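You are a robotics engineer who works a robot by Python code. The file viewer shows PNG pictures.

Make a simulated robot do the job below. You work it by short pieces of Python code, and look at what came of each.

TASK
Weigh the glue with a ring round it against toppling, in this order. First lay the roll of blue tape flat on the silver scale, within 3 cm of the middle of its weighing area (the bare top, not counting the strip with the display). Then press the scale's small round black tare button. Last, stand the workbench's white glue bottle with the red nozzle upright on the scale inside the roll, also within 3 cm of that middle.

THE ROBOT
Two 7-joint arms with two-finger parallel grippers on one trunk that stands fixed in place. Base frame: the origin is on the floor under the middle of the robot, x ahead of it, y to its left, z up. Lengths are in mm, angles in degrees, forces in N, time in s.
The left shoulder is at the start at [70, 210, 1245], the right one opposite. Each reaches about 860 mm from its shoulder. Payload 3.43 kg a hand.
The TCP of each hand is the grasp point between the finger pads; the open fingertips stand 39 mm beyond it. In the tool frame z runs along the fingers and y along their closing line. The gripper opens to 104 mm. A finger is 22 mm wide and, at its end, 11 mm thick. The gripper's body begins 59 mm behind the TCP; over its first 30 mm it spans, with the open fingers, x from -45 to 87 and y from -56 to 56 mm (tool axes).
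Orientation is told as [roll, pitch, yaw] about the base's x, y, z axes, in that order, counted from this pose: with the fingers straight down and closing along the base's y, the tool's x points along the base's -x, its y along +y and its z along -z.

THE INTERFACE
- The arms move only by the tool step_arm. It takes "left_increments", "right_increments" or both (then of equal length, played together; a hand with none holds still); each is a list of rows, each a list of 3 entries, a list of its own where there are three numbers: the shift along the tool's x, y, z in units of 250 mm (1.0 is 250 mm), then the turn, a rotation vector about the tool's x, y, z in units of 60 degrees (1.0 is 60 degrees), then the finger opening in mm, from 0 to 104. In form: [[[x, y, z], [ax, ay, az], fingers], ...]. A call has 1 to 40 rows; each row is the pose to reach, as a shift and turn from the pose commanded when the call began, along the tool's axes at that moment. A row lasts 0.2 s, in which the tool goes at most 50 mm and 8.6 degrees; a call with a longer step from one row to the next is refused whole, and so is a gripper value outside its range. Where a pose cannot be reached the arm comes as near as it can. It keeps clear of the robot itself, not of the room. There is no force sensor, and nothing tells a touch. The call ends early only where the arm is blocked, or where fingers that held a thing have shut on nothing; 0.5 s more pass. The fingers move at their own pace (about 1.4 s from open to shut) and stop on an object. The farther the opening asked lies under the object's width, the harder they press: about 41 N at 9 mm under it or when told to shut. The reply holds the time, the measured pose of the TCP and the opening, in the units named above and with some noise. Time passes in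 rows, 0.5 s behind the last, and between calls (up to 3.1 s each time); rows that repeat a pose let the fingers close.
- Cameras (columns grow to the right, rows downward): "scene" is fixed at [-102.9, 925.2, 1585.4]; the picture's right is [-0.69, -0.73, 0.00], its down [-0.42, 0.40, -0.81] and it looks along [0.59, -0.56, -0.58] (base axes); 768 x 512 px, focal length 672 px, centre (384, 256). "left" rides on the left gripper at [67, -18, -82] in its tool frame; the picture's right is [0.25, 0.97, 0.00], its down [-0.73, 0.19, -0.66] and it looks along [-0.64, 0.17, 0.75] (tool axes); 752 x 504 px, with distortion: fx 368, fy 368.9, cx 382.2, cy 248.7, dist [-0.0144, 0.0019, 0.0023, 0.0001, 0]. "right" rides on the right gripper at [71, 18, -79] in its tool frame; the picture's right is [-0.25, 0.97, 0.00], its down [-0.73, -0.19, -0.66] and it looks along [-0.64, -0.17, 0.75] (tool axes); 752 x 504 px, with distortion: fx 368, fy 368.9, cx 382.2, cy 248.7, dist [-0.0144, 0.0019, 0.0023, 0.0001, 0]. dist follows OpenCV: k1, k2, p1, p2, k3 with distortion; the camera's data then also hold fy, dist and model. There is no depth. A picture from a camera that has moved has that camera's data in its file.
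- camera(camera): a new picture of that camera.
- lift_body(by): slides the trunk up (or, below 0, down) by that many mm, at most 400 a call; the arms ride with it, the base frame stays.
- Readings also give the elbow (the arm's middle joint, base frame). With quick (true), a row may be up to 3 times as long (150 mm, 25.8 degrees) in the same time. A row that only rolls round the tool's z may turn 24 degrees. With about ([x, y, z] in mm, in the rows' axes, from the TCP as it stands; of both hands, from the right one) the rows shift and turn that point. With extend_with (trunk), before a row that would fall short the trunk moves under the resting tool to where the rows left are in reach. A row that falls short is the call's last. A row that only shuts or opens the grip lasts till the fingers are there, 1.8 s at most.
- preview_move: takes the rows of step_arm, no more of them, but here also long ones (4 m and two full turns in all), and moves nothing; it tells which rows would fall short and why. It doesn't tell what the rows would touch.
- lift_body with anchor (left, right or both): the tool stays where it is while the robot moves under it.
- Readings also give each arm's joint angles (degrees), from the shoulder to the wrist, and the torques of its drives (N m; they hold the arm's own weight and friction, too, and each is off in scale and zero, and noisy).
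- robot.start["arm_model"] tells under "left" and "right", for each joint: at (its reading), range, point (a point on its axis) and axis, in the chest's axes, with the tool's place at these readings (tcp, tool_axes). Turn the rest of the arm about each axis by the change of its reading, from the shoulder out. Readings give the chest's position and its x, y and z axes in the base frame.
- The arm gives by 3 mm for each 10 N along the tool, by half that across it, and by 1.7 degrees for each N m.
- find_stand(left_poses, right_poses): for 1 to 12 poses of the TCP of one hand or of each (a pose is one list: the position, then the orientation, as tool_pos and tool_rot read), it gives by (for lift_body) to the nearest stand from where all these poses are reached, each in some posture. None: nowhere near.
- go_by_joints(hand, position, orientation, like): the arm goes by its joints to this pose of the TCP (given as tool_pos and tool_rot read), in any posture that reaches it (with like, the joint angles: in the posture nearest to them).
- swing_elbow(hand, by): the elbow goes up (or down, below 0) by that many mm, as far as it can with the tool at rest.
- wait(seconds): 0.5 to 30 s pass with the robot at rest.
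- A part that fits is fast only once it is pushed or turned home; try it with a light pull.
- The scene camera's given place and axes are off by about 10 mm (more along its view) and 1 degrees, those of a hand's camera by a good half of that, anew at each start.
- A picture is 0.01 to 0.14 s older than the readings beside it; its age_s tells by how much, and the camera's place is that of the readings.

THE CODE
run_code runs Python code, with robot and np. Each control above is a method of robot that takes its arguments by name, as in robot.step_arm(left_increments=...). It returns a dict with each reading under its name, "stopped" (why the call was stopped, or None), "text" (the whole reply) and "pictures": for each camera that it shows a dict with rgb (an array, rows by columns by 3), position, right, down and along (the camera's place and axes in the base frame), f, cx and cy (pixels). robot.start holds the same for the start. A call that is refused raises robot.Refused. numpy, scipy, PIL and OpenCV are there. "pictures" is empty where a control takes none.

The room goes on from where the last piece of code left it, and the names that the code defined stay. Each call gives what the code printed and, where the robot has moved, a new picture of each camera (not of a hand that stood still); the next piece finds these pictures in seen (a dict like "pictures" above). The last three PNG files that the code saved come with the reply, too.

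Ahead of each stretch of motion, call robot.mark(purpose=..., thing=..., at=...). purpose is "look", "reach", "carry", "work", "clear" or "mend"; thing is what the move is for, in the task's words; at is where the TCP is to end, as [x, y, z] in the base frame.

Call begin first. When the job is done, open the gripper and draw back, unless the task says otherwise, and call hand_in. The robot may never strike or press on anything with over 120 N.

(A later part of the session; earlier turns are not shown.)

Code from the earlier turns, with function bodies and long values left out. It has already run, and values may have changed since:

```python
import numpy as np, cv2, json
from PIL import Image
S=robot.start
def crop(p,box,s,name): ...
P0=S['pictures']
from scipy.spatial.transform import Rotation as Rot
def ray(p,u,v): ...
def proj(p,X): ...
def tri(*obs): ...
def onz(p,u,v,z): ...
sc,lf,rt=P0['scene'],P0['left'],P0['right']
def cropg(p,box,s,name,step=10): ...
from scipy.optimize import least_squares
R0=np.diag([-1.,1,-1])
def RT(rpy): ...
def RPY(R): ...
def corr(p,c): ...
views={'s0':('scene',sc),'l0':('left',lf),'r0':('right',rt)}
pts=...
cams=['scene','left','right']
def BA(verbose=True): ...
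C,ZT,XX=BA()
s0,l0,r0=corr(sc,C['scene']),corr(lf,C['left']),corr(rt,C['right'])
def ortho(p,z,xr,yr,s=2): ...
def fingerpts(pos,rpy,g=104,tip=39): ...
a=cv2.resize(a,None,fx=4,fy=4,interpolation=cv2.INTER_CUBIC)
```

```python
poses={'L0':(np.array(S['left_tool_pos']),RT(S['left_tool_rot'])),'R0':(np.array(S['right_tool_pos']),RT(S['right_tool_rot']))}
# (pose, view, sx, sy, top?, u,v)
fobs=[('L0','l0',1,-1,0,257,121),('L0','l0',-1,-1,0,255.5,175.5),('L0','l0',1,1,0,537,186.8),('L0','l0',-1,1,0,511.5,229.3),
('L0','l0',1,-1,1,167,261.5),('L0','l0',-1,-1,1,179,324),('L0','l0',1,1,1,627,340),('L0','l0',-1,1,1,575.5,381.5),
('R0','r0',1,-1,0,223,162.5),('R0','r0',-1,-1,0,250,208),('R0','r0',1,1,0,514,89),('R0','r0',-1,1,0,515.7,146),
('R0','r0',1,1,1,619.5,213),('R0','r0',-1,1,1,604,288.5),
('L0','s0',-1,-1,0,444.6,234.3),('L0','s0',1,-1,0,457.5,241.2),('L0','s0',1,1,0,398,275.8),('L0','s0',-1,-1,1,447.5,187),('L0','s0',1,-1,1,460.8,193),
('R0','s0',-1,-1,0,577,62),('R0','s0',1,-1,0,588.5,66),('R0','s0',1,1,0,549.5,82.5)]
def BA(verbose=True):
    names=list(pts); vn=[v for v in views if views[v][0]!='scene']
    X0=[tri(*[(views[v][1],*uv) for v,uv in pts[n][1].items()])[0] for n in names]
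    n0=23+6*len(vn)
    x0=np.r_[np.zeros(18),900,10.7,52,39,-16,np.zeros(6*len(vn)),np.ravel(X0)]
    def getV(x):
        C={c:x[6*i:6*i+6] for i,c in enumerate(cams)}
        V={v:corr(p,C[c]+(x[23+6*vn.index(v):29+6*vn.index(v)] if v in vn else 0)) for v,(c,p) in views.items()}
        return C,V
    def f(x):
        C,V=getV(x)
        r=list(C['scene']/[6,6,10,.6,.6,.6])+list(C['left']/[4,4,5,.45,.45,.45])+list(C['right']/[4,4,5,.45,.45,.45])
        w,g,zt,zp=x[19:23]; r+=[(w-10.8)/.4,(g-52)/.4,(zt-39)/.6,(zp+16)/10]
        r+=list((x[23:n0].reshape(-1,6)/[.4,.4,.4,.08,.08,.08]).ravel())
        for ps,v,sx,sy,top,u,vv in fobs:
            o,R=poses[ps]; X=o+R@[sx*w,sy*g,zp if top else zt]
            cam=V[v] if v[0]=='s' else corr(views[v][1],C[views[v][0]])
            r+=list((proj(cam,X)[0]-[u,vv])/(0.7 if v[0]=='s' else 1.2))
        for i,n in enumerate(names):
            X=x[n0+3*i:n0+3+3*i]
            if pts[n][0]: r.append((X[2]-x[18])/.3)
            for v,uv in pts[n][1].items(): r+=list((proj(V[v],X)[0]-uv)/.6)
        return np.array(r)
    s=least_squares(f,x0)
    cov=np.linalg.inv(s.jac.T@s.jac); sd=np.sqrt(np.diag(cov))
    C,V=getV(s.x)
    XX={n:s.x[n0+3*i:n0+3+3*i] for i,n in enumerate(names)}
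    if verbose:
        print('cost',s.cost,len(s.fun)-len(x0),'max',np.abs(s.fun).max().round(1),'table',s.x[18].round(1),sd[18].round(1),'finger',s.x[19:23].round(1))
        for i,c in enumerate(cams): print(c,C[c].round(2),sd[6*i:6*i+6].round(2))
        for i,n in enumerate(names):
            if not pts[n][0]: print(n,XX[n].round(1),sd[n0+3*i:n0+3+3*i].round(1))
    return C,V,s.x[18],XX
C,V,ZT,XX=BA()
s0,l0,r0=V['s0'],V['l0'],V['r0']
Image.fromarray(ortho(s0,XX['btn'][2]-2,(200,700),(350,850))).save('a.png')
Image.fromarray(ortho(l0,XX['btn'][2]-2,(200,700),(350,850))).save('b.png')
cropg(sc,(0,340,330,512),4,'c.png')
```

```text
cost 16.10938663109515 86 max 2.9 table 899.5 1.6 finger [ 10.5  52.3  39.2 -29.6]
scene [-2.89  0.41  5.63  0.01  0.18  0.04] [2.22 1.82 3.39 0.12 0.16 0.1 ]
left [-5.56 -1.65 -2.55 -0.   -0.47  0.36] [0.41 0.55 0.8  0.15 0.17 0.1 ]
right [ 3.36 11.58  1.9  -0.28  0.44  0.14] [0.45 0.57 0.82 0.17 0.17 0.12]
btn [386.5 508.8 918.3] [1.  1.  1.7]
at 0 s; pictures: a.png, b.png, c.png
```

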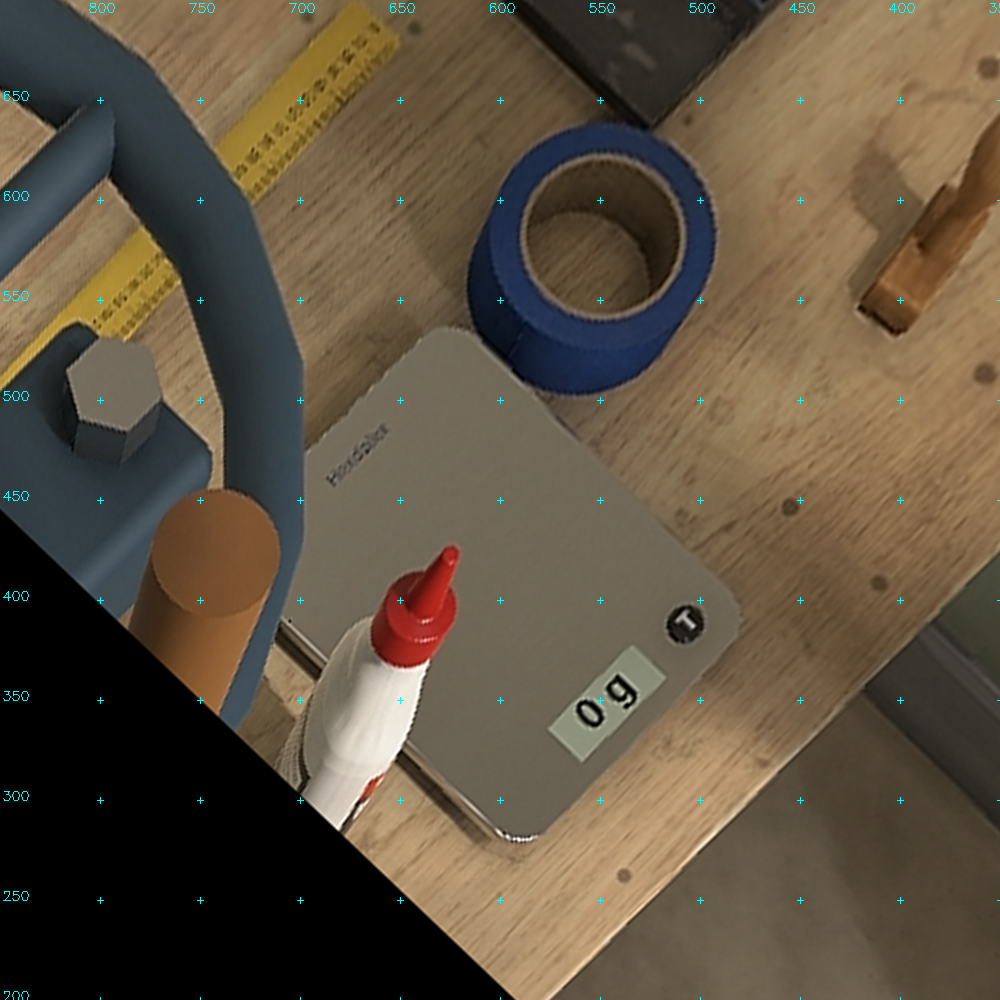

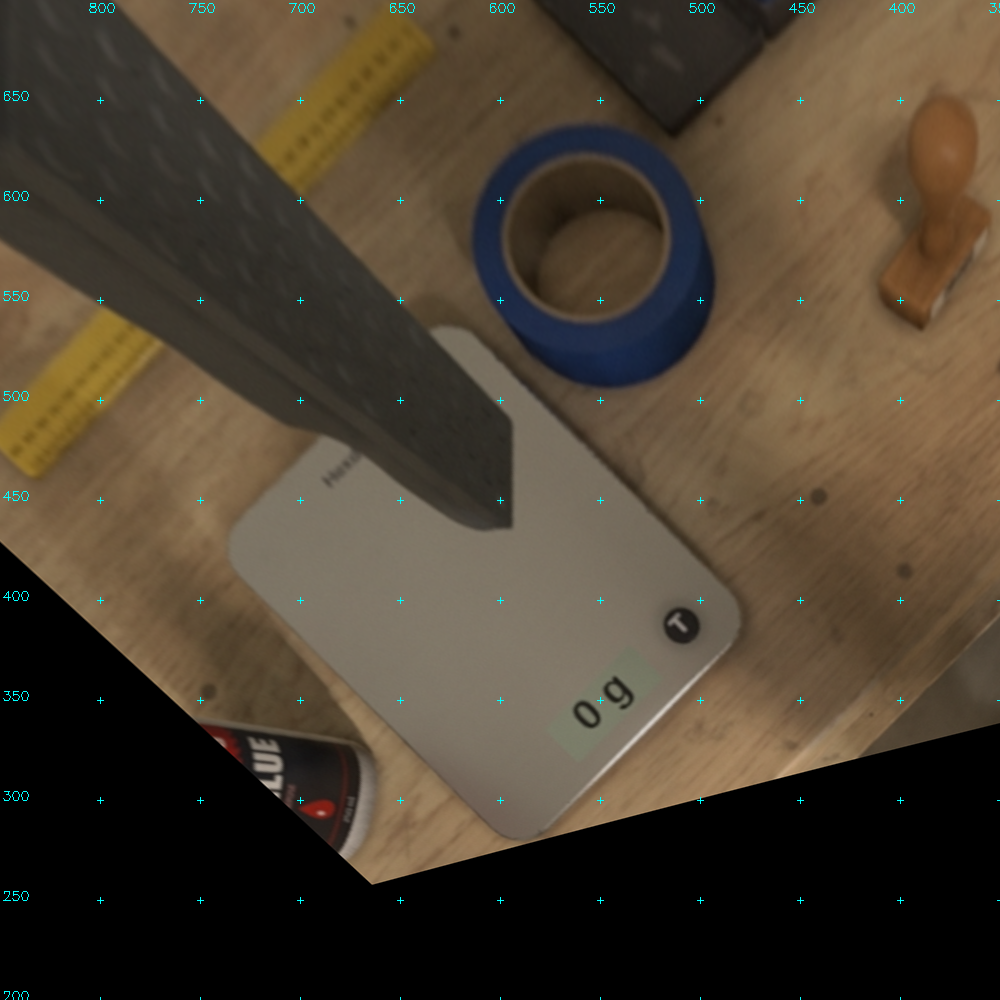

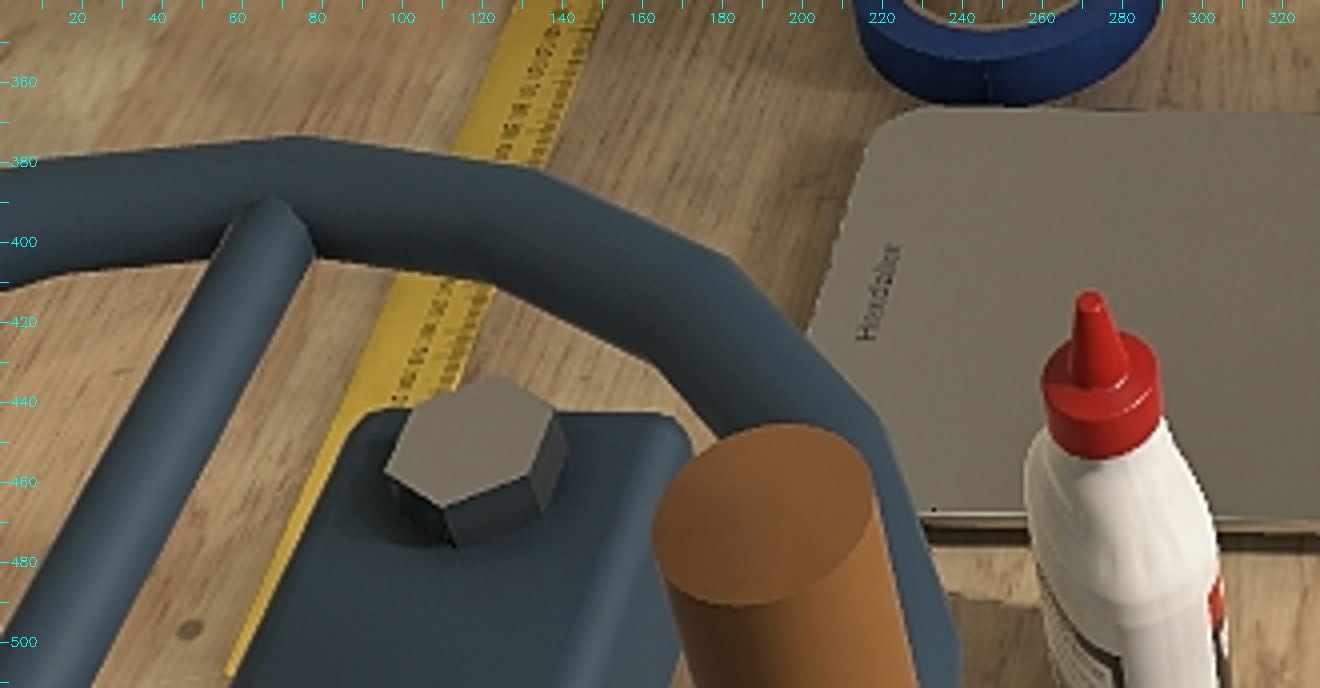

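```python
from scipy.ndimage import map_coordinates
def samp(img,uv): return map_coordinates(img,[uv[:,1],uv[:,0]],order=1,mode='nearest')
def blue(p):
    a=p['rgb'].astype(float); return (a[...,2]-a[...,0])
def circ(c,r,z,th): return np.c_[c[0]+r*np.cos(th),c[1]+r*np.sin(th),np.full(np.shape(th*r),z,float)]
def edgepts(p,img,c,r,z,ths,sign,w=6,minamp=15):
    out=[]
    for t in ths:
        rr=np.arange(r-w,r+w,.2); uv=proj(p,circ(c,rr,z,t))
        if uv.min()<1 or uv[:,0].max()>img.shape[1]-2 or uv[:,1].max()>img.shape[0]-2: continue
        v=samp(img,uv)*sign; g=np.gradient(cv2.GaussianBlur(v[None],(0,0),3)[0]); i=g.argmax()
        if v[min(i+10,len(v)-1)]-v[max(i-10,0)]>minamp and 2<i<len(v)-3: out.append(uv[i])
    return np.array(out)
E=[]
for p,cc,far in((s0,(582,549),-30),(l0,(581,557),27)):
    E.append((p,0,edgepts(p,blue(p),cc,41.5,916.3,np.radians(np.arange(0,360,8)),1)))
    E.append((p,1,edgepts(p,blue(p),cc,56.5,916.3,np.radians(far+np.arange(-70,70,6)),-1)))
for p,cc,far in((s0,(557,563),150),(l0,(558,544),207)):
    E.append((p,2,edgepts(p,blue(p),cc,52,916.3,np.radians(far+np.arange(-60,60,6)),-1)))
def f(x):
    r=[]
    for p,k,uv in E:
        z=x[2] if k<2 else ZT
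        X=np.array([onz(p,*q,z) for q in uv]); r+=list(np.hypot(*(X[:,:2]-x[:2]).T)-x[3+min(k,1)])
    return np.array(r)
s=least_squares(f,[565,550,930,40,55],loss='soft_l1',f_scale=.5);print('tape',s.x.round(1),s.fun.std())
TAPE=s.x.copy()
# scale outline from ortho picture (px)
def o2w(c,r): return np.array([700-r/2,850-c/2])
def line(a,b):
    a,b=o2w(*a),o2w(*b);d=(b-a)/np.linalg.norm(b-a);return a,d
def inter(l1,l2):
    t=np.linalg.solve(np.c_[l1[1],-l2[1]],l2[0]-l1[0]);return l1[0]+t[0]*l1[1]
Lr=line((490,350),(725,585));Lf=line((720,652),(555,822));Ll=line((250,585),(490,824));Lb=line((245,512),(415,338))
cs=np.array([inter(Lr,Lf),inter(Lf,Ll),inter(Ll,Lb),inter(Lb,Lr)]);print(cs.round(1),cs.mean(0),np.linalg.norm(cs-np.roll(cs,1,0),axis=1))
print('disp',o2w(549,730),o2w(632,646))
for z in(1060,1080,1100,1120): print('nozzle',onz(s0,272,414.5,z).round(1))
for uv in[(685,97),(686,87),(697,68),(715,50),(735,35),(751,26)]: print('base',onz(l0,*uv,ZT).round(1))
for z in(1150,1200,1250,1300):
    W=np.array([onz(s0,*uv,z) for uv in[(0,396),(75,389),(130,395),(172,416),(207,452)]])
    q=least_squares(lambda x:np.hypot(*(W[:,:2]-x[:2]).T)-x[2],[200,950,150]).x;print('wheel',z,q.round())
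cropg(lf,(660,0,752,170),7,'a.png')
cropg(sc,(235,400,330,512),9,'b.png')
```

```text
tape [573.7 553.1 924.4  41.3  55.5] 0.3737196496221503
[[392.3 472.3]
 [272.  589. ]
 [426.8 744.3]
 [546.9 626.9]] [409.49931438 608.12776152] [218.72860922 167.55572955 219.27621188 168.00620466]
disp [335.  575.5] [377. 534.]
nozzle [ 311.  689. 1060.]
nozzle [ 295.3  698.  1080. ]
nozzle [ 279.7  707.  1100. ]
nozzle [ 264.   716.1 1120. ]
base [329.1 684.2 899.5]
base [321.8 678.6 899.5]
base [306.7 676.  899.5]
base [291.6 679.6 899.5]
base [278.6 686.2 899.5]
base [270.3 693.1 899.5]
wheel 1150 [266. 953. 166.]
wheel 1200 [224. 950. 147.]
wheel 1250 [182. 947. 127.]
wheel 1300 [140. 943. 108.]
at 0 s; pictures: a.png, b.png
```

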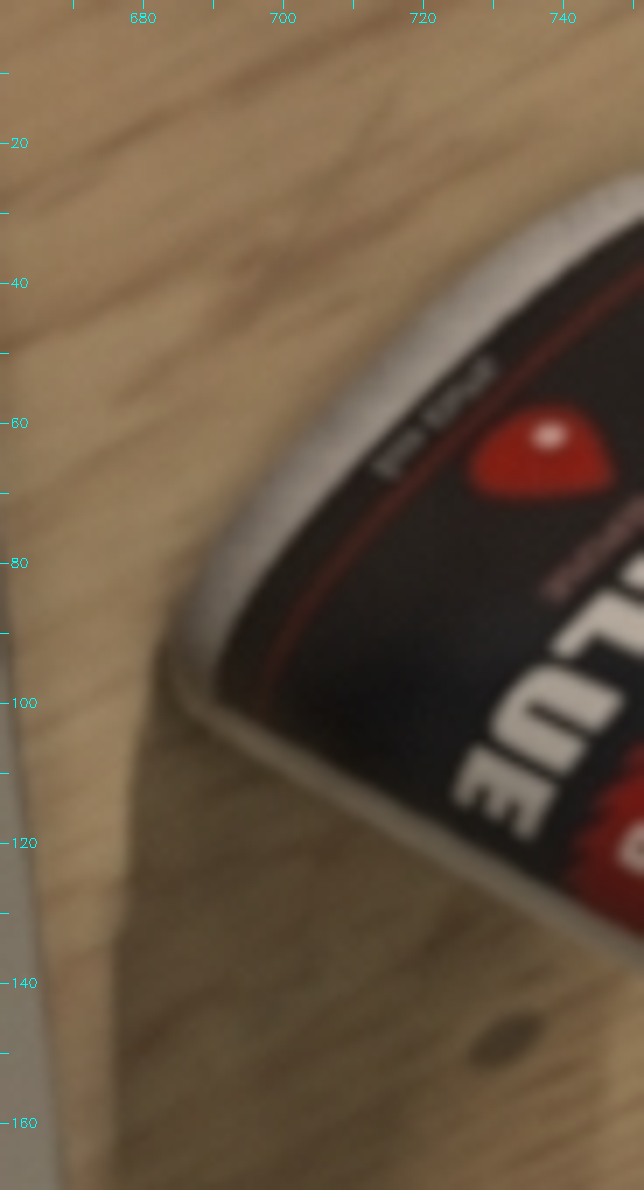

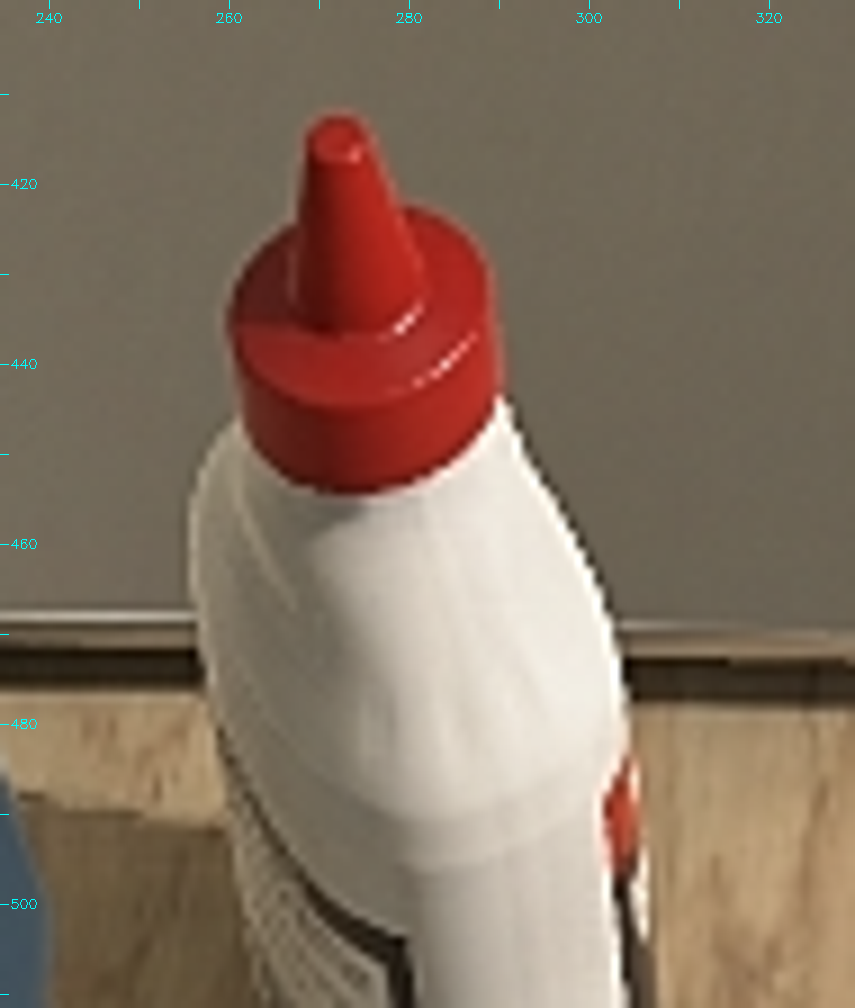

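```python
from scipy.spatial.transform import Slerp
cmd={'p':np.array(S['left_tool_pos'],float),'R':RT([0,0,0]),'g':104.}
def mkrows(ps,Rs,gs):
    return [[(cmd['R'].T@(p-cmd['p'])/250).tolist(),(np.degrees(Rot.from_matrix(cmd['R'].T@R).as_rotvec())/60).tolist(),float(g)] for p,R,g in zip(ps,Rs,gs)]
def plan(way,rpy=None,g=None,v=180,w=30,blend=40,gspan=(0,.8),rspan=(0,1),nmin=3):
    P=[cmd['p']]+[np.array(q,float) for q in way]
    path=[P[0]]
    for i in range(1,len(P)-1):
        a,b,c=P[i-1:i+2]; la,lc=np.linalg.norm(a-b),np.linalg.norm(c-b)
        A=b+(a-b)/la*min(blend,la*.5);B=b+(c-b)/lc*min(blend,lc*.5)
        path+=[(1-t)**2*A+2*t*(1-t)*b+t*t*B for t in np.linspace(0,1,15)]
    path=np.array(path+[P[-1]]); L=np.r_[0,np.cumsum(np.linalg.norm(np.diff(path,axis=0),axis=1))]
    R1=cmd['R'] if rpy is None else RT(rpy); ang=np.degrees(Rot.from_matrix(cmd['R'].T@R1).magnitude())
    n=max(nmin,int(np.ceil(max(L[-1]/v,ang/w/(rspan[1]-rspan[0]))/.7/.2)))
    tt=np.linspace(0,1,401); vel=np.sin(np.clip(np.minimum(tt,1-tt)/.3,0,1)*np.pi/2)**2; ss=np.cumsum(vel); ss/=ss[-1]
    t=np.arange(1,n+1)/n; s=np.interp(t,tt,ss)
    ps=np.c_[[np.interp(s*L[-1],L,path[:,k]) for k in range(3)]].T
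    Rs=Slerp([0,1],Rot.from_matrix([cmd['R'],R1]))(np.clip((s-rspan[0])/(rspan[1]-rspan[0]),0,1)).as_matrix()
    g=cmd['g'] if g is None else g
    gs=np.where(s>=gspan[0],g,cmd['g'])
    return ps,Rs,gs
def show(r):
    for k in('stopped','time','left_tool_pos','left_tool_rot','left_finger_gap','left_joint angles','left_joint torques','left_elbow','chest position'): print(k,r.get(k))
def run(ps,Rs,gs):
    r=robot.step_arm(left_increments=mkrows(ps,Rs,gs))
    cmd.update(p=np.array(ps[-1]),R=Rs[-1],g=float(gs[-1])); print('rows',len(ps),'cmd',cmd['p'].round(1),RPY(cmd['R']).round(1)); show(r); return r
def move(*a,**k): return run(*plan(*a,**k))
def grip(g): return run([cmd['p']],[cmd['R']],[g])
MID=np.array([423.,621.6])
for yaw in(0,20,35,45):
    u=np.array([-np.sin(np.radians(yaw)),np.cos(np.radians(yaw))]); G=TAPE[:2]-46*u; Q=MID-46*u
    ps=[np.r_[G,1010],np.r_[G,945],np.r_[G,1000],np.r_[Q,1000],np.r_[Q,960],np.r_[386.5,508.8,1000],np.r_[386.5,508.8,955]]
    print(yaw,G,Q,robot.preview_move(left_increments=mkrows(ps,[RT([0,0,yaw])]*7,[45]*7))['text'])
```

```text
0 [573.72810288 507.09648251] [423.  575.6] left hand would fall short: row 2 (row 2: joint 1, 2 at its end (1 is at the shoulder); short by 16.0 mm and 0.0 degrees; another posture of the arm reaches the last pose; with extend_with the robot looks for a place from which the rows are in reach)
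20 [589.46102947 509.87062195] [438.73292659 578.37413944] left hand would fall short: row 2, 3 (row 2: joint 1, 2 at its end (1 is at the shoulder); short by 50.0 mm and 0.0 degrees; another posture of the arm reaches the last pose; with extend_with the robot looks for a place from which the rows are in reach)
35 [600.11261895 515.41548847] [449.38451607 583.91900596] left hand would fall short: row 1, 2, 3 (row 1: joint 1, 2 at its end (1 is at the shoulder); short by 10.0 mm and 1.0 degrees; another posture of the arm reaches the last pose; with extend_with the robot looks for a place from which the rows are in reach)
45 [606.25501481 520.56957057] [455.52691193 589.07308807] left hand would fall short: row 1, 2, 3 (row 1: joint 1, 2 at its end (1 is at the shoulder); short by 18.0 mm and 3.0 degrees; another posture of the arm reaches the last pose; with extend_with the robot looks for a place from which the rows are in reach)
at 0 s; pictures: scene
```

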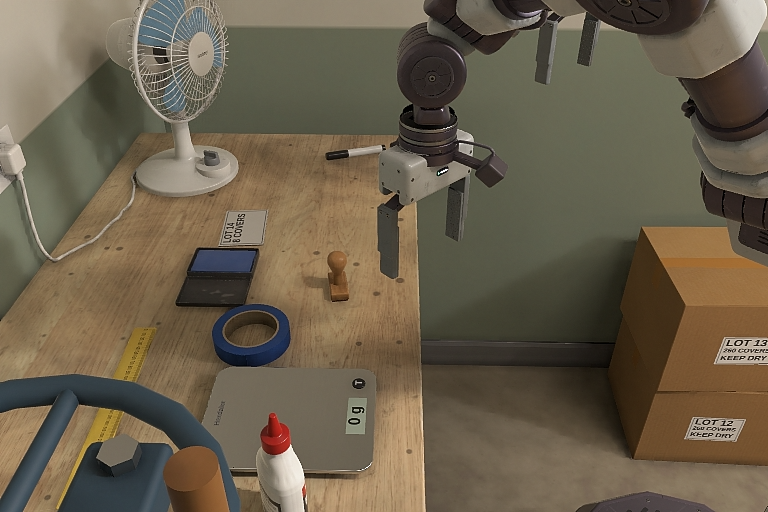

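```python
AM=S['arm_model']['left']; CH=np.array(S['chest position']); CA=np.array(S['chest axes']).T
def fk(q,dz=0):
    R=np.eye(3);t=np.zeros(3);J=[]
    for i in range(7):
        p=np.array(AM['point'][i]);a=np.array(AM['axis'][i]);a/=np.linalg.norm(a)
        J.append(CH+[0,0,dz]+CA@(R@p+t))
        Ri=Rot.from_rotvec(a*np.radians(q[i]-AM['at'][i])).as_matrix()
        t=t+R@(p-Ri@p);R=R@Ri
    return CH+[0,0,dz]+CA@(R@np.array(AM['tcp'])+t),CA@R@np.array(AM['tool_axes']).T,np.array(J)
lo,hi=np.array(AM['range']).T
def ik(p,R,q0,dz=0,wm=0.01):
    def f(q):
        P,RR,_=fk(q,dz); return np.r_[P-p,np.degrees(Rot.from_matrix(R.T@RR).as_rotvec())*3,wm*30*((q-(lo+hi)/2)/((hi-lo)/2))**4]
    s=least_squares(f,np.clip(q0,lo+.1,hi-.1),bounds=(lo,hi),max_nfev=150); return s.x,np.linalg.norm(s.fun[:6])
print(fk(AM['at'])[0])
for yaw in(-10,-20,-30,-45,-60):
    u=np.array([-np.sin(np.radians(yaw)),np.cos(np.radians(yaw))]); G=TAPE[:2]-46*u; Q=MID-46*u
    ps=[np.r_[G,1010],np.r_[G,943],np.r_[G,1000],np.r_[Q,1000],np.r_[Q,960],np.r_[386.5,508.8,1000],np.r_[386.5,508.8,950],np.r_[386,508,1140],np.r_[300,696,1140],np.r_[300,696,1040],np.r_[300,696,1120],np.r_[MID,1120],np.r_[MID,1056]]
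    print(yaw,G,Q,robot.preview_move(left_increments=mkrows(ps,[RT([0,0,yaw])]*len(ps),[45]*len(ps)))['text'])
rng=np.random.default_rng(0)
for i in range(10):
    q,e=ik([573.7,507,943],RT([0,0,0]),rng.uniform(lo,hi)); 
    if e<1: print(q.round(),round(e,2),fk(q)[2][3].round())
```

```text
[ 353.1129   425.41817 1146.25011]
-10 [565.74028671 507.79532587] [415.01218383 576.29884336] left hand would fall short: row 2 (row 2: joint 1, 2 at its end (1 is at the shoulder); short by 6.0 mm and 0.0 degrees; another posture of the arm reaches the last pose; with extend_with the robot looks for a place from which the rows are in reach)
-20 [557.99517628 509.87062195] [407.26707341 578.37413944] every row is in reach
-30 [550.72810288 513.25931394] [400.         581.76283143] every row is in reach
-45 [541.20119094 520.56957057] [390.47308807 589.07308807] every row is in reach
-60 [533.8909343  530.09648251] [383.16283143 598.6       ] every row is in reach
[  87.   28. -121.    4.  -84.   32.   69.] 0.02 [ 395.  355. 1211.]
[  95.   21.  120.   38.   73.   27. -152.] 0.0 [ 393.  361. 1255.]
[  48.   24.   20.   62.    0. -114.  -31.] 0.0 [ 328.  362. 1049.]
[  82.   23.   38.    5.   84.  -55. -111.] 0.02 [ 390.  368. 1224.]
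at 0 s; pictures: scene
```

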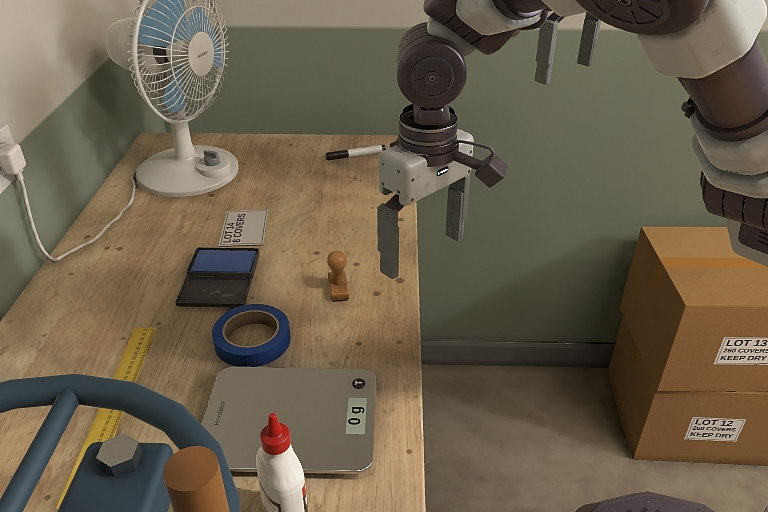

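```python
yaw=-30;U=np.array([-np.sin(np.radians(yaw)),np.cos(np.radians(yaw))]); G=TAPE[:2]-46*U
robot.mark(purpose='reach',thing='roll of blue tape',at=[float(G[0]),float(G[1]),945.])
r=move([np.r_[G,1050],np.r_[G,1000]],rpy=[0,0,yaw],g=44,gspan=(0,1),v=220,blend=60)
print(list(r['pictures']))
```

```text
rows 9 cmd [ 550.7  513.3 1000. ] [  0.   0. -30.]
stopped None
time 2.4
left_tool_pos [551.7, 514.9, 999.3]
left_tool_rot [-0.3, 0.1, -29.6]
left_finger_gap 44.1
left_joint angles [-58.8, 141.8, 9.8, 67.4, -38.8, 42.8, 92.4]
left_joint torques [18.75, 6.29, 2.64, -5.81, 0.07, -0.35, -0.01]
left_elbow [327.8, 422.4, 1367.9]
chest position [5.1, 2.7, 1244.2]
[]
at 2 s; pictures: scene, left
```

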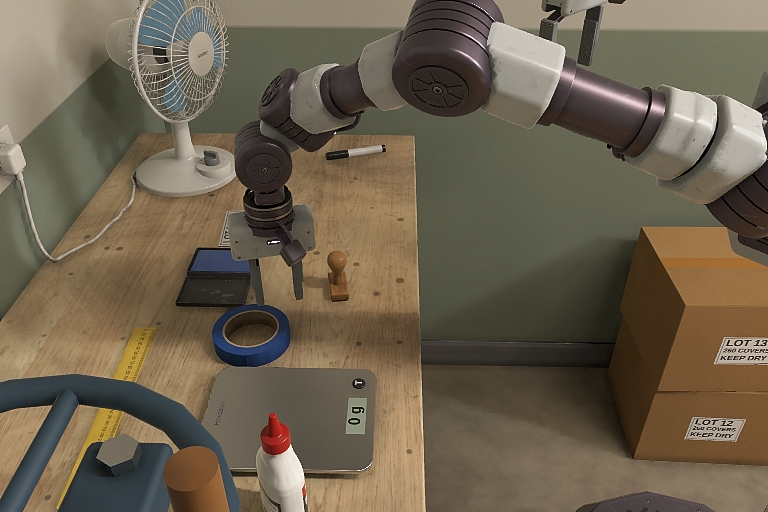

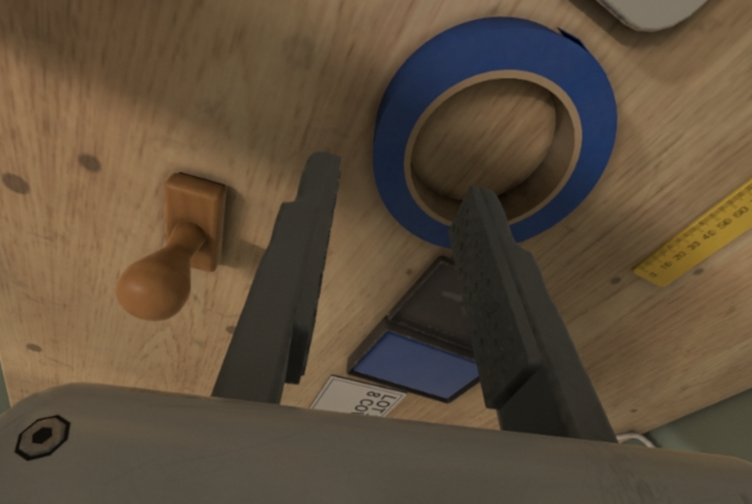

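```python
P1=dict(seen); r1=r
l1=corr(P1['left'],C['left'])
def over(p,sets,name,box=None,s=2):
    a=cv2.resize(p['rgb'],None,fx=s,fy=s,interpolation=cv2.INTER_CUBIC)
    for X,col in sets:
        for u,v in proj(p,X):
            if abs(u)<3000 and abs(v)<3000: cv2.circle(a,(int((u+.5)*s),int((v+.5)*s)),2,col,-1)
    if box: a=a[box[1]*s:box[3]*s,box[0]*s:box[2]*s]
    Image.fromarray(a).save(name)
th=np.radians(np.arange(0,360,8))
# left camera in the tool frame
o,R=poses['L0']; lc=corr(lf,C['left']); LT=dict(lc); LT['position']=R.T@(lc['position']-o)
for k in('right','down','along'): LT[k]=R.T@lc[k]
def toolpose(p):
    Rc=np.c_[p['right'],p['down'],p['along']];Rt=np.c_[LT['right'],LT['down'],LT['along']]
    R=Rc@Rt.T; return p['position']-R@LT['position'],R
o1,R1=toolpose(l1);print(o1,RPY(R1))
F=np.array([o1+R1@[sx*10.5,sy*22.3,z] for sx in(-1,1) for sy in(-1,1) for z in(39.2,-29.6)])
over(l1,[(circ(TAPE,TAPE[3],TAPE[2],th),(255,255,0)),(circ(TAPE,TAPE[4],TAPE[2],th),(255,255,0)),(F,(255,0,0)),(np.array(list(XX.values())),(0,255,0))],'a.png')
s1=corr(P1['scene'],C['scene']); over(s1,[(F,(255,0,0))],'b.png',(200,230,340,370),7)
for uv in[(341,155.5),(471,186)]:
    o,d=ray(LT,*uv);print(o+d*(10.5-o[0])/d[0])
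```

```text
[551.1624094  513.76712244 999.51853087] [ -0.36672687   0.21381174 -29.70410869]
[ 10.5        -22.72224999  28.75030436]
[10.5        23.00416048 28.1062383 ]
at 2 s; pictures: a.png, b.png
```

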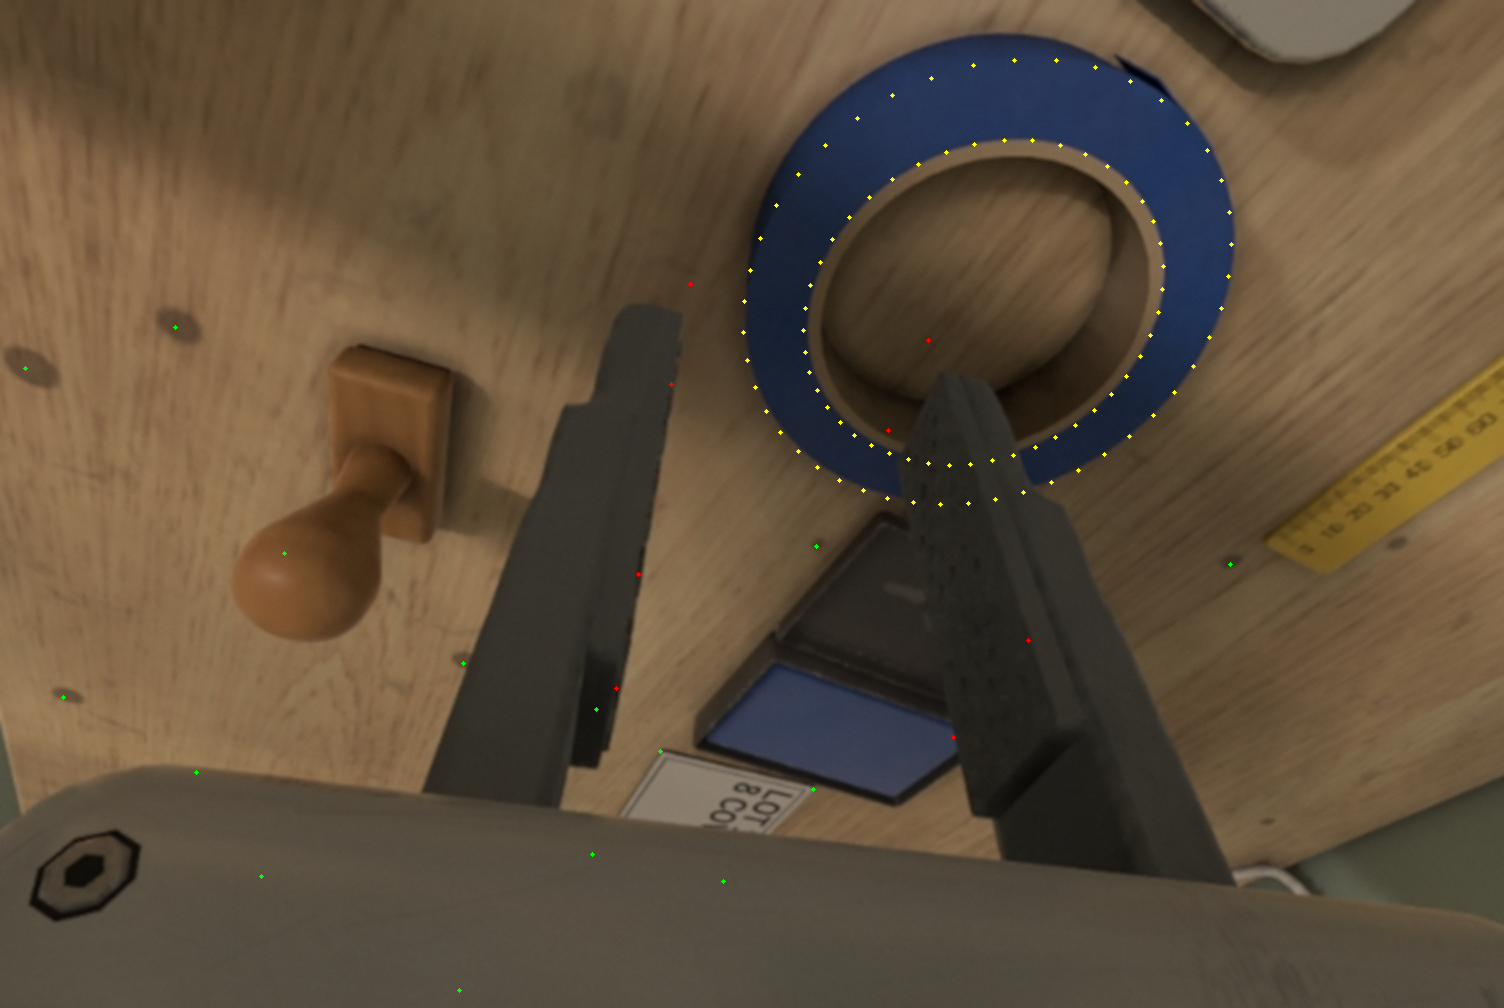

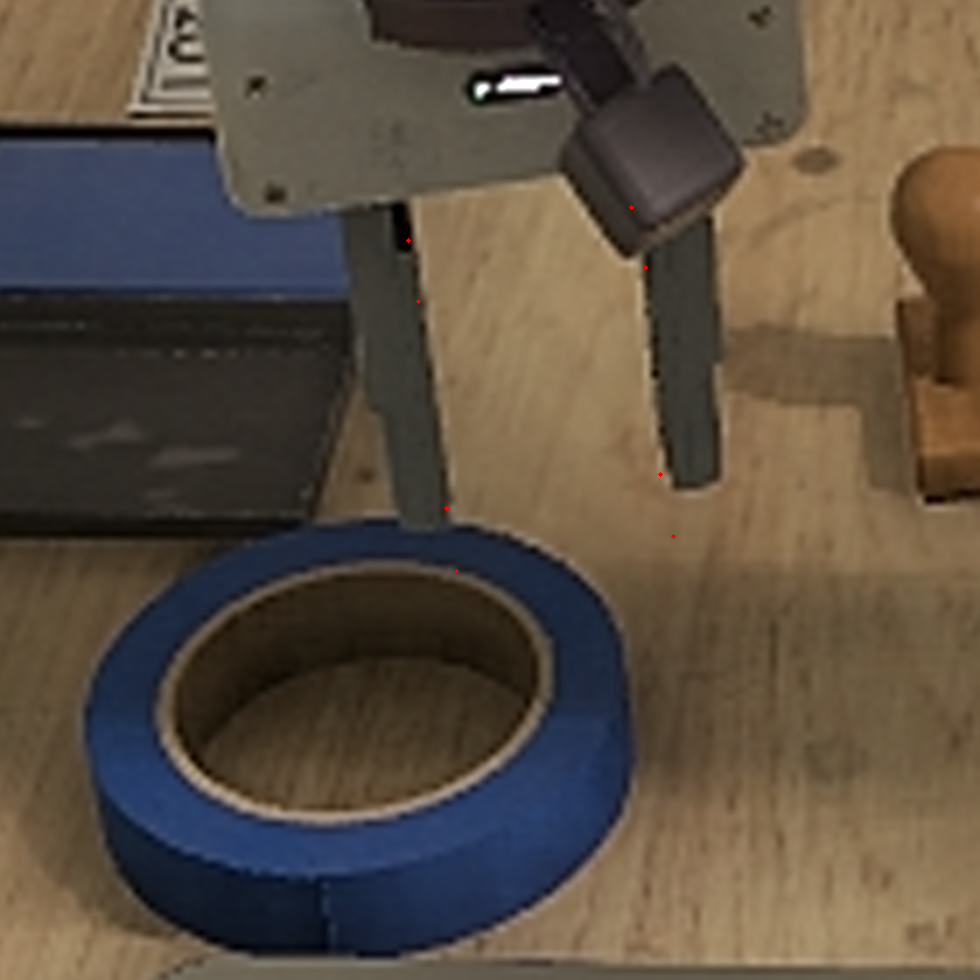

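```python
cmd['p']=cmd['p']+[.5,.7,-.5]; cmd['R']=RT([-.25,.12,-29.8])
robot.mark(purpose='reach',thing='roll of blue tape',at=[float(G[0]),float(G[1]),930.])
ps,Rs,gs=plan([np.r_[G,930]],rpy=[0,0,-30],g=34,gspan=(0,1),v=100)
ps=np.r_[ps,ps[-1:],ps[-1:]];Rs=np.r_[Rs,Rs[-1:],Rs[-1:]];gs=np.r_[gs,34,0]
pv=robot.preview_move(left_increments=mkrows(ps,Rs,gs))['text'];print(pv)
if 'every row' in pv: r=run(ps,Rs,gs)
```

```text
every row is in reach
rows 7 cmd [550.7 513.3 930. ] [  0.   0. -30.]
stopped None
time 4.8
left_tool_pos [548.9, 514.4, 930.8]
left_tool_rot [0.2, -0.3, -30.2]
left_finger_gap 17.2
left_joint angles [-65.7, 146.5, -4.6, 69.5, -11.3, 39.6, 109.7]
left_joint torques [19.53, 5.0, 0.9, -5.95, 0.06, -0.21, -0.06]
left_elbow [347.8, 405.6, 1339.4]
chest position [5.7, 2.5, 1245.3]
at 5 s; pictures: scene, left
```

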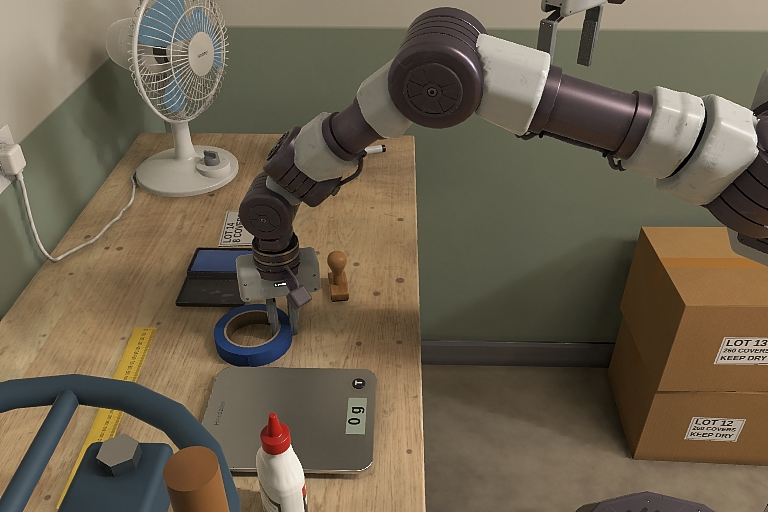

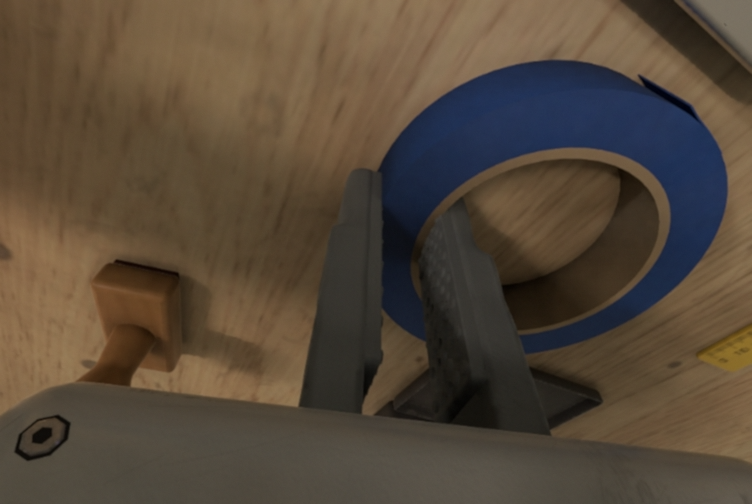

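```python
P2=dict(seen); l2=corr(P2['left'],C['left']); o2,R2=toolpose(l2)
for uv in[(382,172)]:
    o,d=ray(LT,*uv);print('tip',o+d*(10.5-o[0])/d[0])
def fittape(p,c,z):
    x=np.r_[c[:2],z]
    for it in range(2):
        uv=edgepts(p,blue(p),x,41.3,x[2],np.radians(np.arange(0,360,5)),1,minamp=35)
        s=least_squares(lambda x:np.hypot(*(np.array([onz(p,*q,x[2]) for q in uv])[:,:2]-x[:2]).T)-41.2,x,loss='cauchy',f_scale=.3);x=s.x
    print('tape fit',x.round(1),len(uv),np.median(abs(s.fun)).round(2));return x
fittape(l1,TAPE,924.4)
t2=fittape(l2,TAPE,924.4); print('in tool',R2.T@(t2-o2),o2)
off=t2[:2]-o2[:2]; Q=MID-off; print(Q)
robot.mark(purpose='carry',thing='roll of blue tape',at=[float(Q[0]),float(Q[1]),947.])
r=move([np.r_[G-[3,0],990],np.r_[Q,990],np.r_[Q,962]],v=160,blend=30)
```

```text
tip [10.5        -8.82607392 23.93439258]
tape fit [574.1 554.  922.7] 63 0.07
tape fit [574.2 551.4 924.1] 52 0.1
in tool [-0.86889425 46.29120903  7.68287474] [550.05306582 511.84416608 931.65894762]
[398.89248754 582.05045476]
rows 11 cmd [398.9 582.1 962. ] [  0.   0. -30.]
stopped None
time 8.3
left_tool_pos [396.6, 582.0, 962.8]
left_tool_rot [0.1, -0.4, -30.3]
left_finger_gap 17.2
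left_joint angles [-39.2, 128.4, -15.3, 91.5, -27.7, 27.1, 87.4]
left_joint torques [13.56, 13.3, 2.7, -4.31, -0.08, -0.38, 0.01]
left_elbow [227.8, 494.1, 1392.2]
chest position [4.5, 2.9, 1244.8]
at 8 s; pictures: scene, left
```

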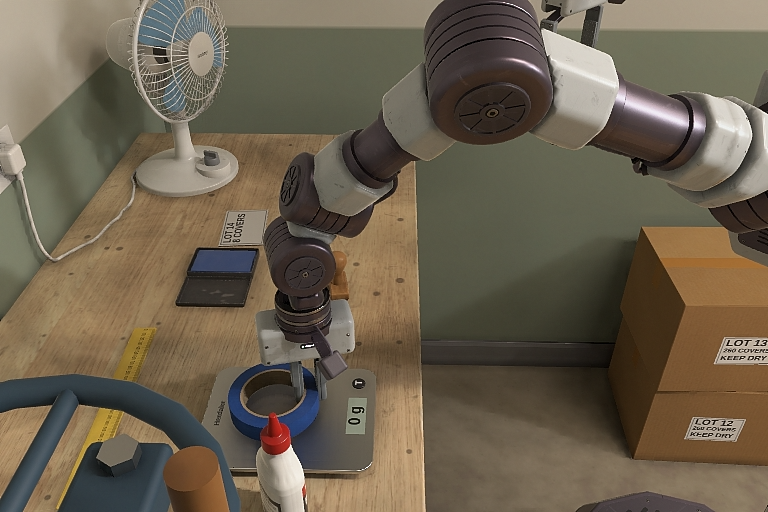

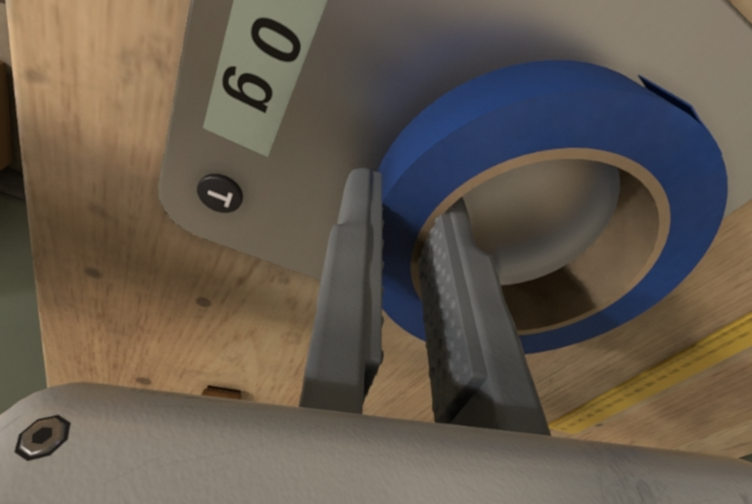

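```python
P3=dict(seen)
views['l1']=('left',P1['left']);views['l3']=('left',P3['left'])
for k,uv in {'k3':(89.3,162.6),'k8':(15.3,183.3),'k9':(33.6,347.6),'k7':(615.4,280.8),'k13':(408.5,272),'c2':(331.5,374.6),'c3':(407,393.5)}.items(): pts[k][1]['l1']=uv
for k,uv in {'k1':(203.5,301.6),'k2':(93,272.8),'k3':(143.6,380.6),'btn':(219.5,193.8)}.items(): pts[k][1]['l3']=uv
pts['d1']=(0,{'s0':(348.1,397.5),'l0':(510,113.7),'l3':(268.3,155.8)})
pts['d2']=(0,{'s0':(366.6,397.7),'l0':(500,91),'l3':(202.6,127.6)})
C,V,ZT,XX=BA()
s0=V['s0']
o,R=poses['L0']; lc=corr(lf,C['left']); LT=dict(lc); LT['position']=R.T@(lc['position']-o)
for k in('right','down','along'): LT[k]=R.T@lc[k]
l3=V['l3'];o3,R3=toolpose(l3);print(o3,RPY(R3))
t3=fittape(l3,MID,955)
cropg(P3['left'],(170,110,290,230),8,'a.png');cropg(sc,(335,365,385,440),12,'b.png')
```

```text
cost 22.200047726754768 114 max 2.9 table 899.1 1.0 finger [ 10.5  52.4  39.2 -29.6]
scene [-2.46  0.11  5.09 -0.01  0.15  0.03] [1.74 1.52 1.59 0.09 0.11 0.07]
left [-5.6  -1.64 -2.64 -0.   -0.45  0.35] [0.28 0.5  0.78 0.11 0.11 0.08]
right [ 3.41 11.57  1.83 -0.29  0.42  0.13] [0.35 0.52 0.81 0.13 0.12 0.11]
btn [386.4 508.8 918.4] [0.6 0.5 1.1]
d1 [377.  535.4 917.4] [0.6 0.5 1.2]
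d2 [360.3 518.1 917.9] [0.5 0.5 1.1]
[397.30065797 580.74606922 963.51306739] [  0.20510626  -0.20909618 -30.24969036]
tape fit [421.3 620.3 956.2] 58 0.1
at 8 s; pictures: a.png, b.png
```

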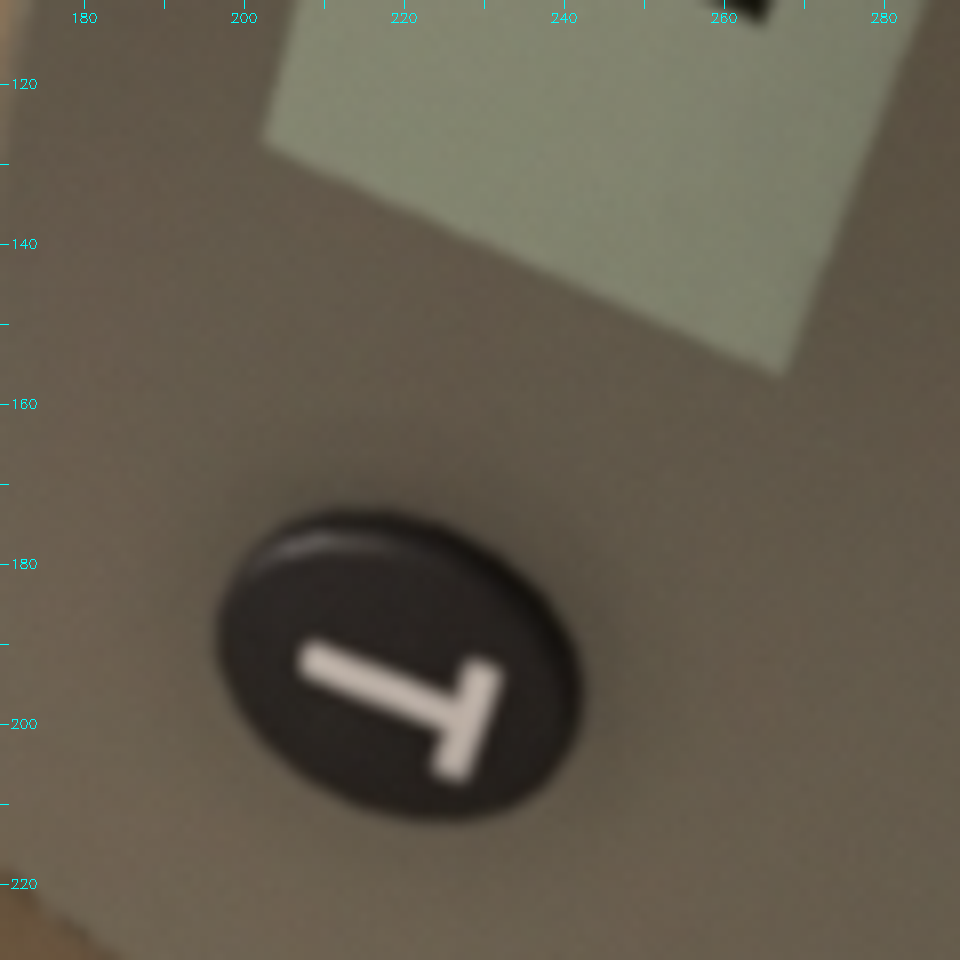

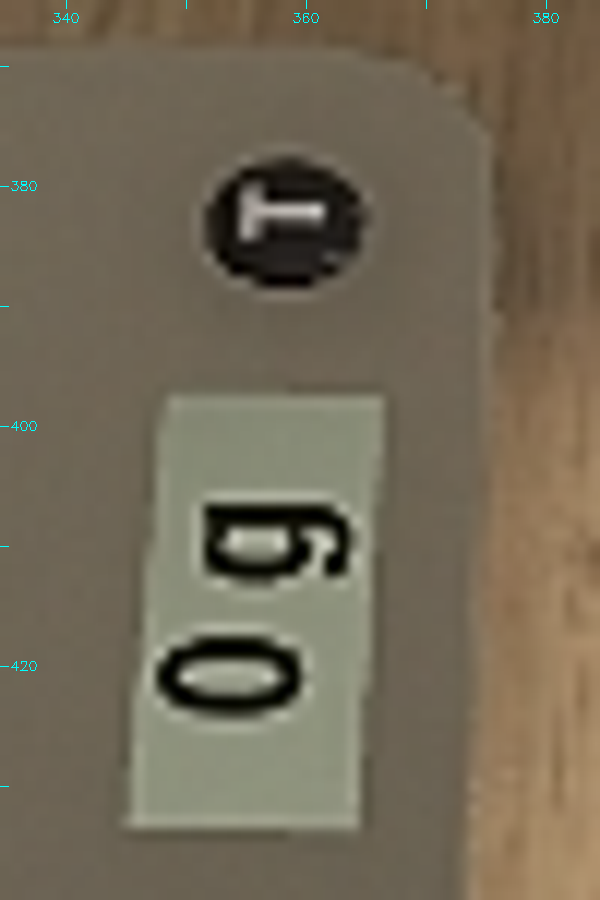

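```python
Q=Q+[2,.7]
robot.mark(purpose='carry',thing='roll of blue tape',at=[float(Q[0]),float(Q[1]),948.])
r=move([np.r_[Q,947.8]],v=35)
a=robot.camera(camera='left')['pictures']['left'];Image.fromarray(a['rgb']).save('a.png')
if not r['stopped']:
    robot.mark(purpose='clear',thing='roll of blue tape',at=[float(Q[0]),float(Q[1]),990.])
    r=grip(38)
    BT=XX['btn'][:2]
    robot.mark(purpose='reach',thing='tare button',at=[float(BT[0]),float(BT[1]),958.])
    ps,Rs,gs=plan([np.r_[Q,1000],np.r_[BT,1000],np.r_[BT,958]],v=120,blend=20)
    i=np.argmax(ps[:,2]>990); gs=np.where(np.arange(len(ps))>i,0,38); print(ps.round(),gs)
    r=run(ps,Rs,gs)
```

```text
rows 3 cmd [400.9 582.8 947.8] [  0.   0. -30.]
stopped None
time 9.2
left_tool_pos [400.3, 582.6, 949.3]
left_tool_rot [0.1, -0.3, -30.2]
left_finger_gap 17.2
left_joint angles [-41.9, 127.7, -13.9, 90.5, -27.0, 26.1, 87.5]
left_joint torques [12.92, 11.73, 2.83, -4.41, 0.11, -0.16, -0.07]
left_elbow [230.6, 495.7, 1382.8]
chest position [4.7, 3.0, 1244.8]
rows 1 cmd [400.9 582.8 947.8] [  0.   0. -30.]
stopped None
time 10.0
left_tool_pos [400.0, 582.2, 948.9]
left_tool_rot [0.0, -0.3, -30.2]
left_finger_gap 38.1
left_joint angles [-42.0, 127.6, -13.8, 90.5, -27.0, 26.2, 87.5]
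left_joint torques [13.47, 11.84, 2.68, -3.95, 0.0, -0.29, -0.04]
left_elbow [234.8, 496.7, 1381.9]
chest position [4.5, 2.8, 1244.8]
[[ 401.  583.  950.]
 [ 401.  583.  961.]
 [ 401.  583.  981.]
 [ 399.  572.  999.]
 [ 395.  550. 1000.]
 [ 390.  529. 1000.]
 [ 387.  511.  991.]
 [ 386.  509.  971.]
 [ 386.  509.  960.]
 [ 386.  509.  958.]] [38 38 38 38  0  0  0  0  0  0]
rows 10 cmd [386.4 508.8 958. ] [  0.   0. -30.]
stopped None
time 12.4
left_tool_pos [384.7, 508.4, 959.2]
left_tool_rot [0.0, -0.1, -30.3]
left_finger_gap 0.2
left_joint angles [-36.2, 131.3, -13.3, 107.0, -28.3, 17.1, 96.7]
left_joint torques [12.82, 11.06, 3.1, -3.04, 0.08, -0.33, -0.07]
left_elbow [226.8, 482.2, 1412.3]
chest position [4.0, 1.8, 1244.2]
at 12 s; pictures: scene, left, a.png
```

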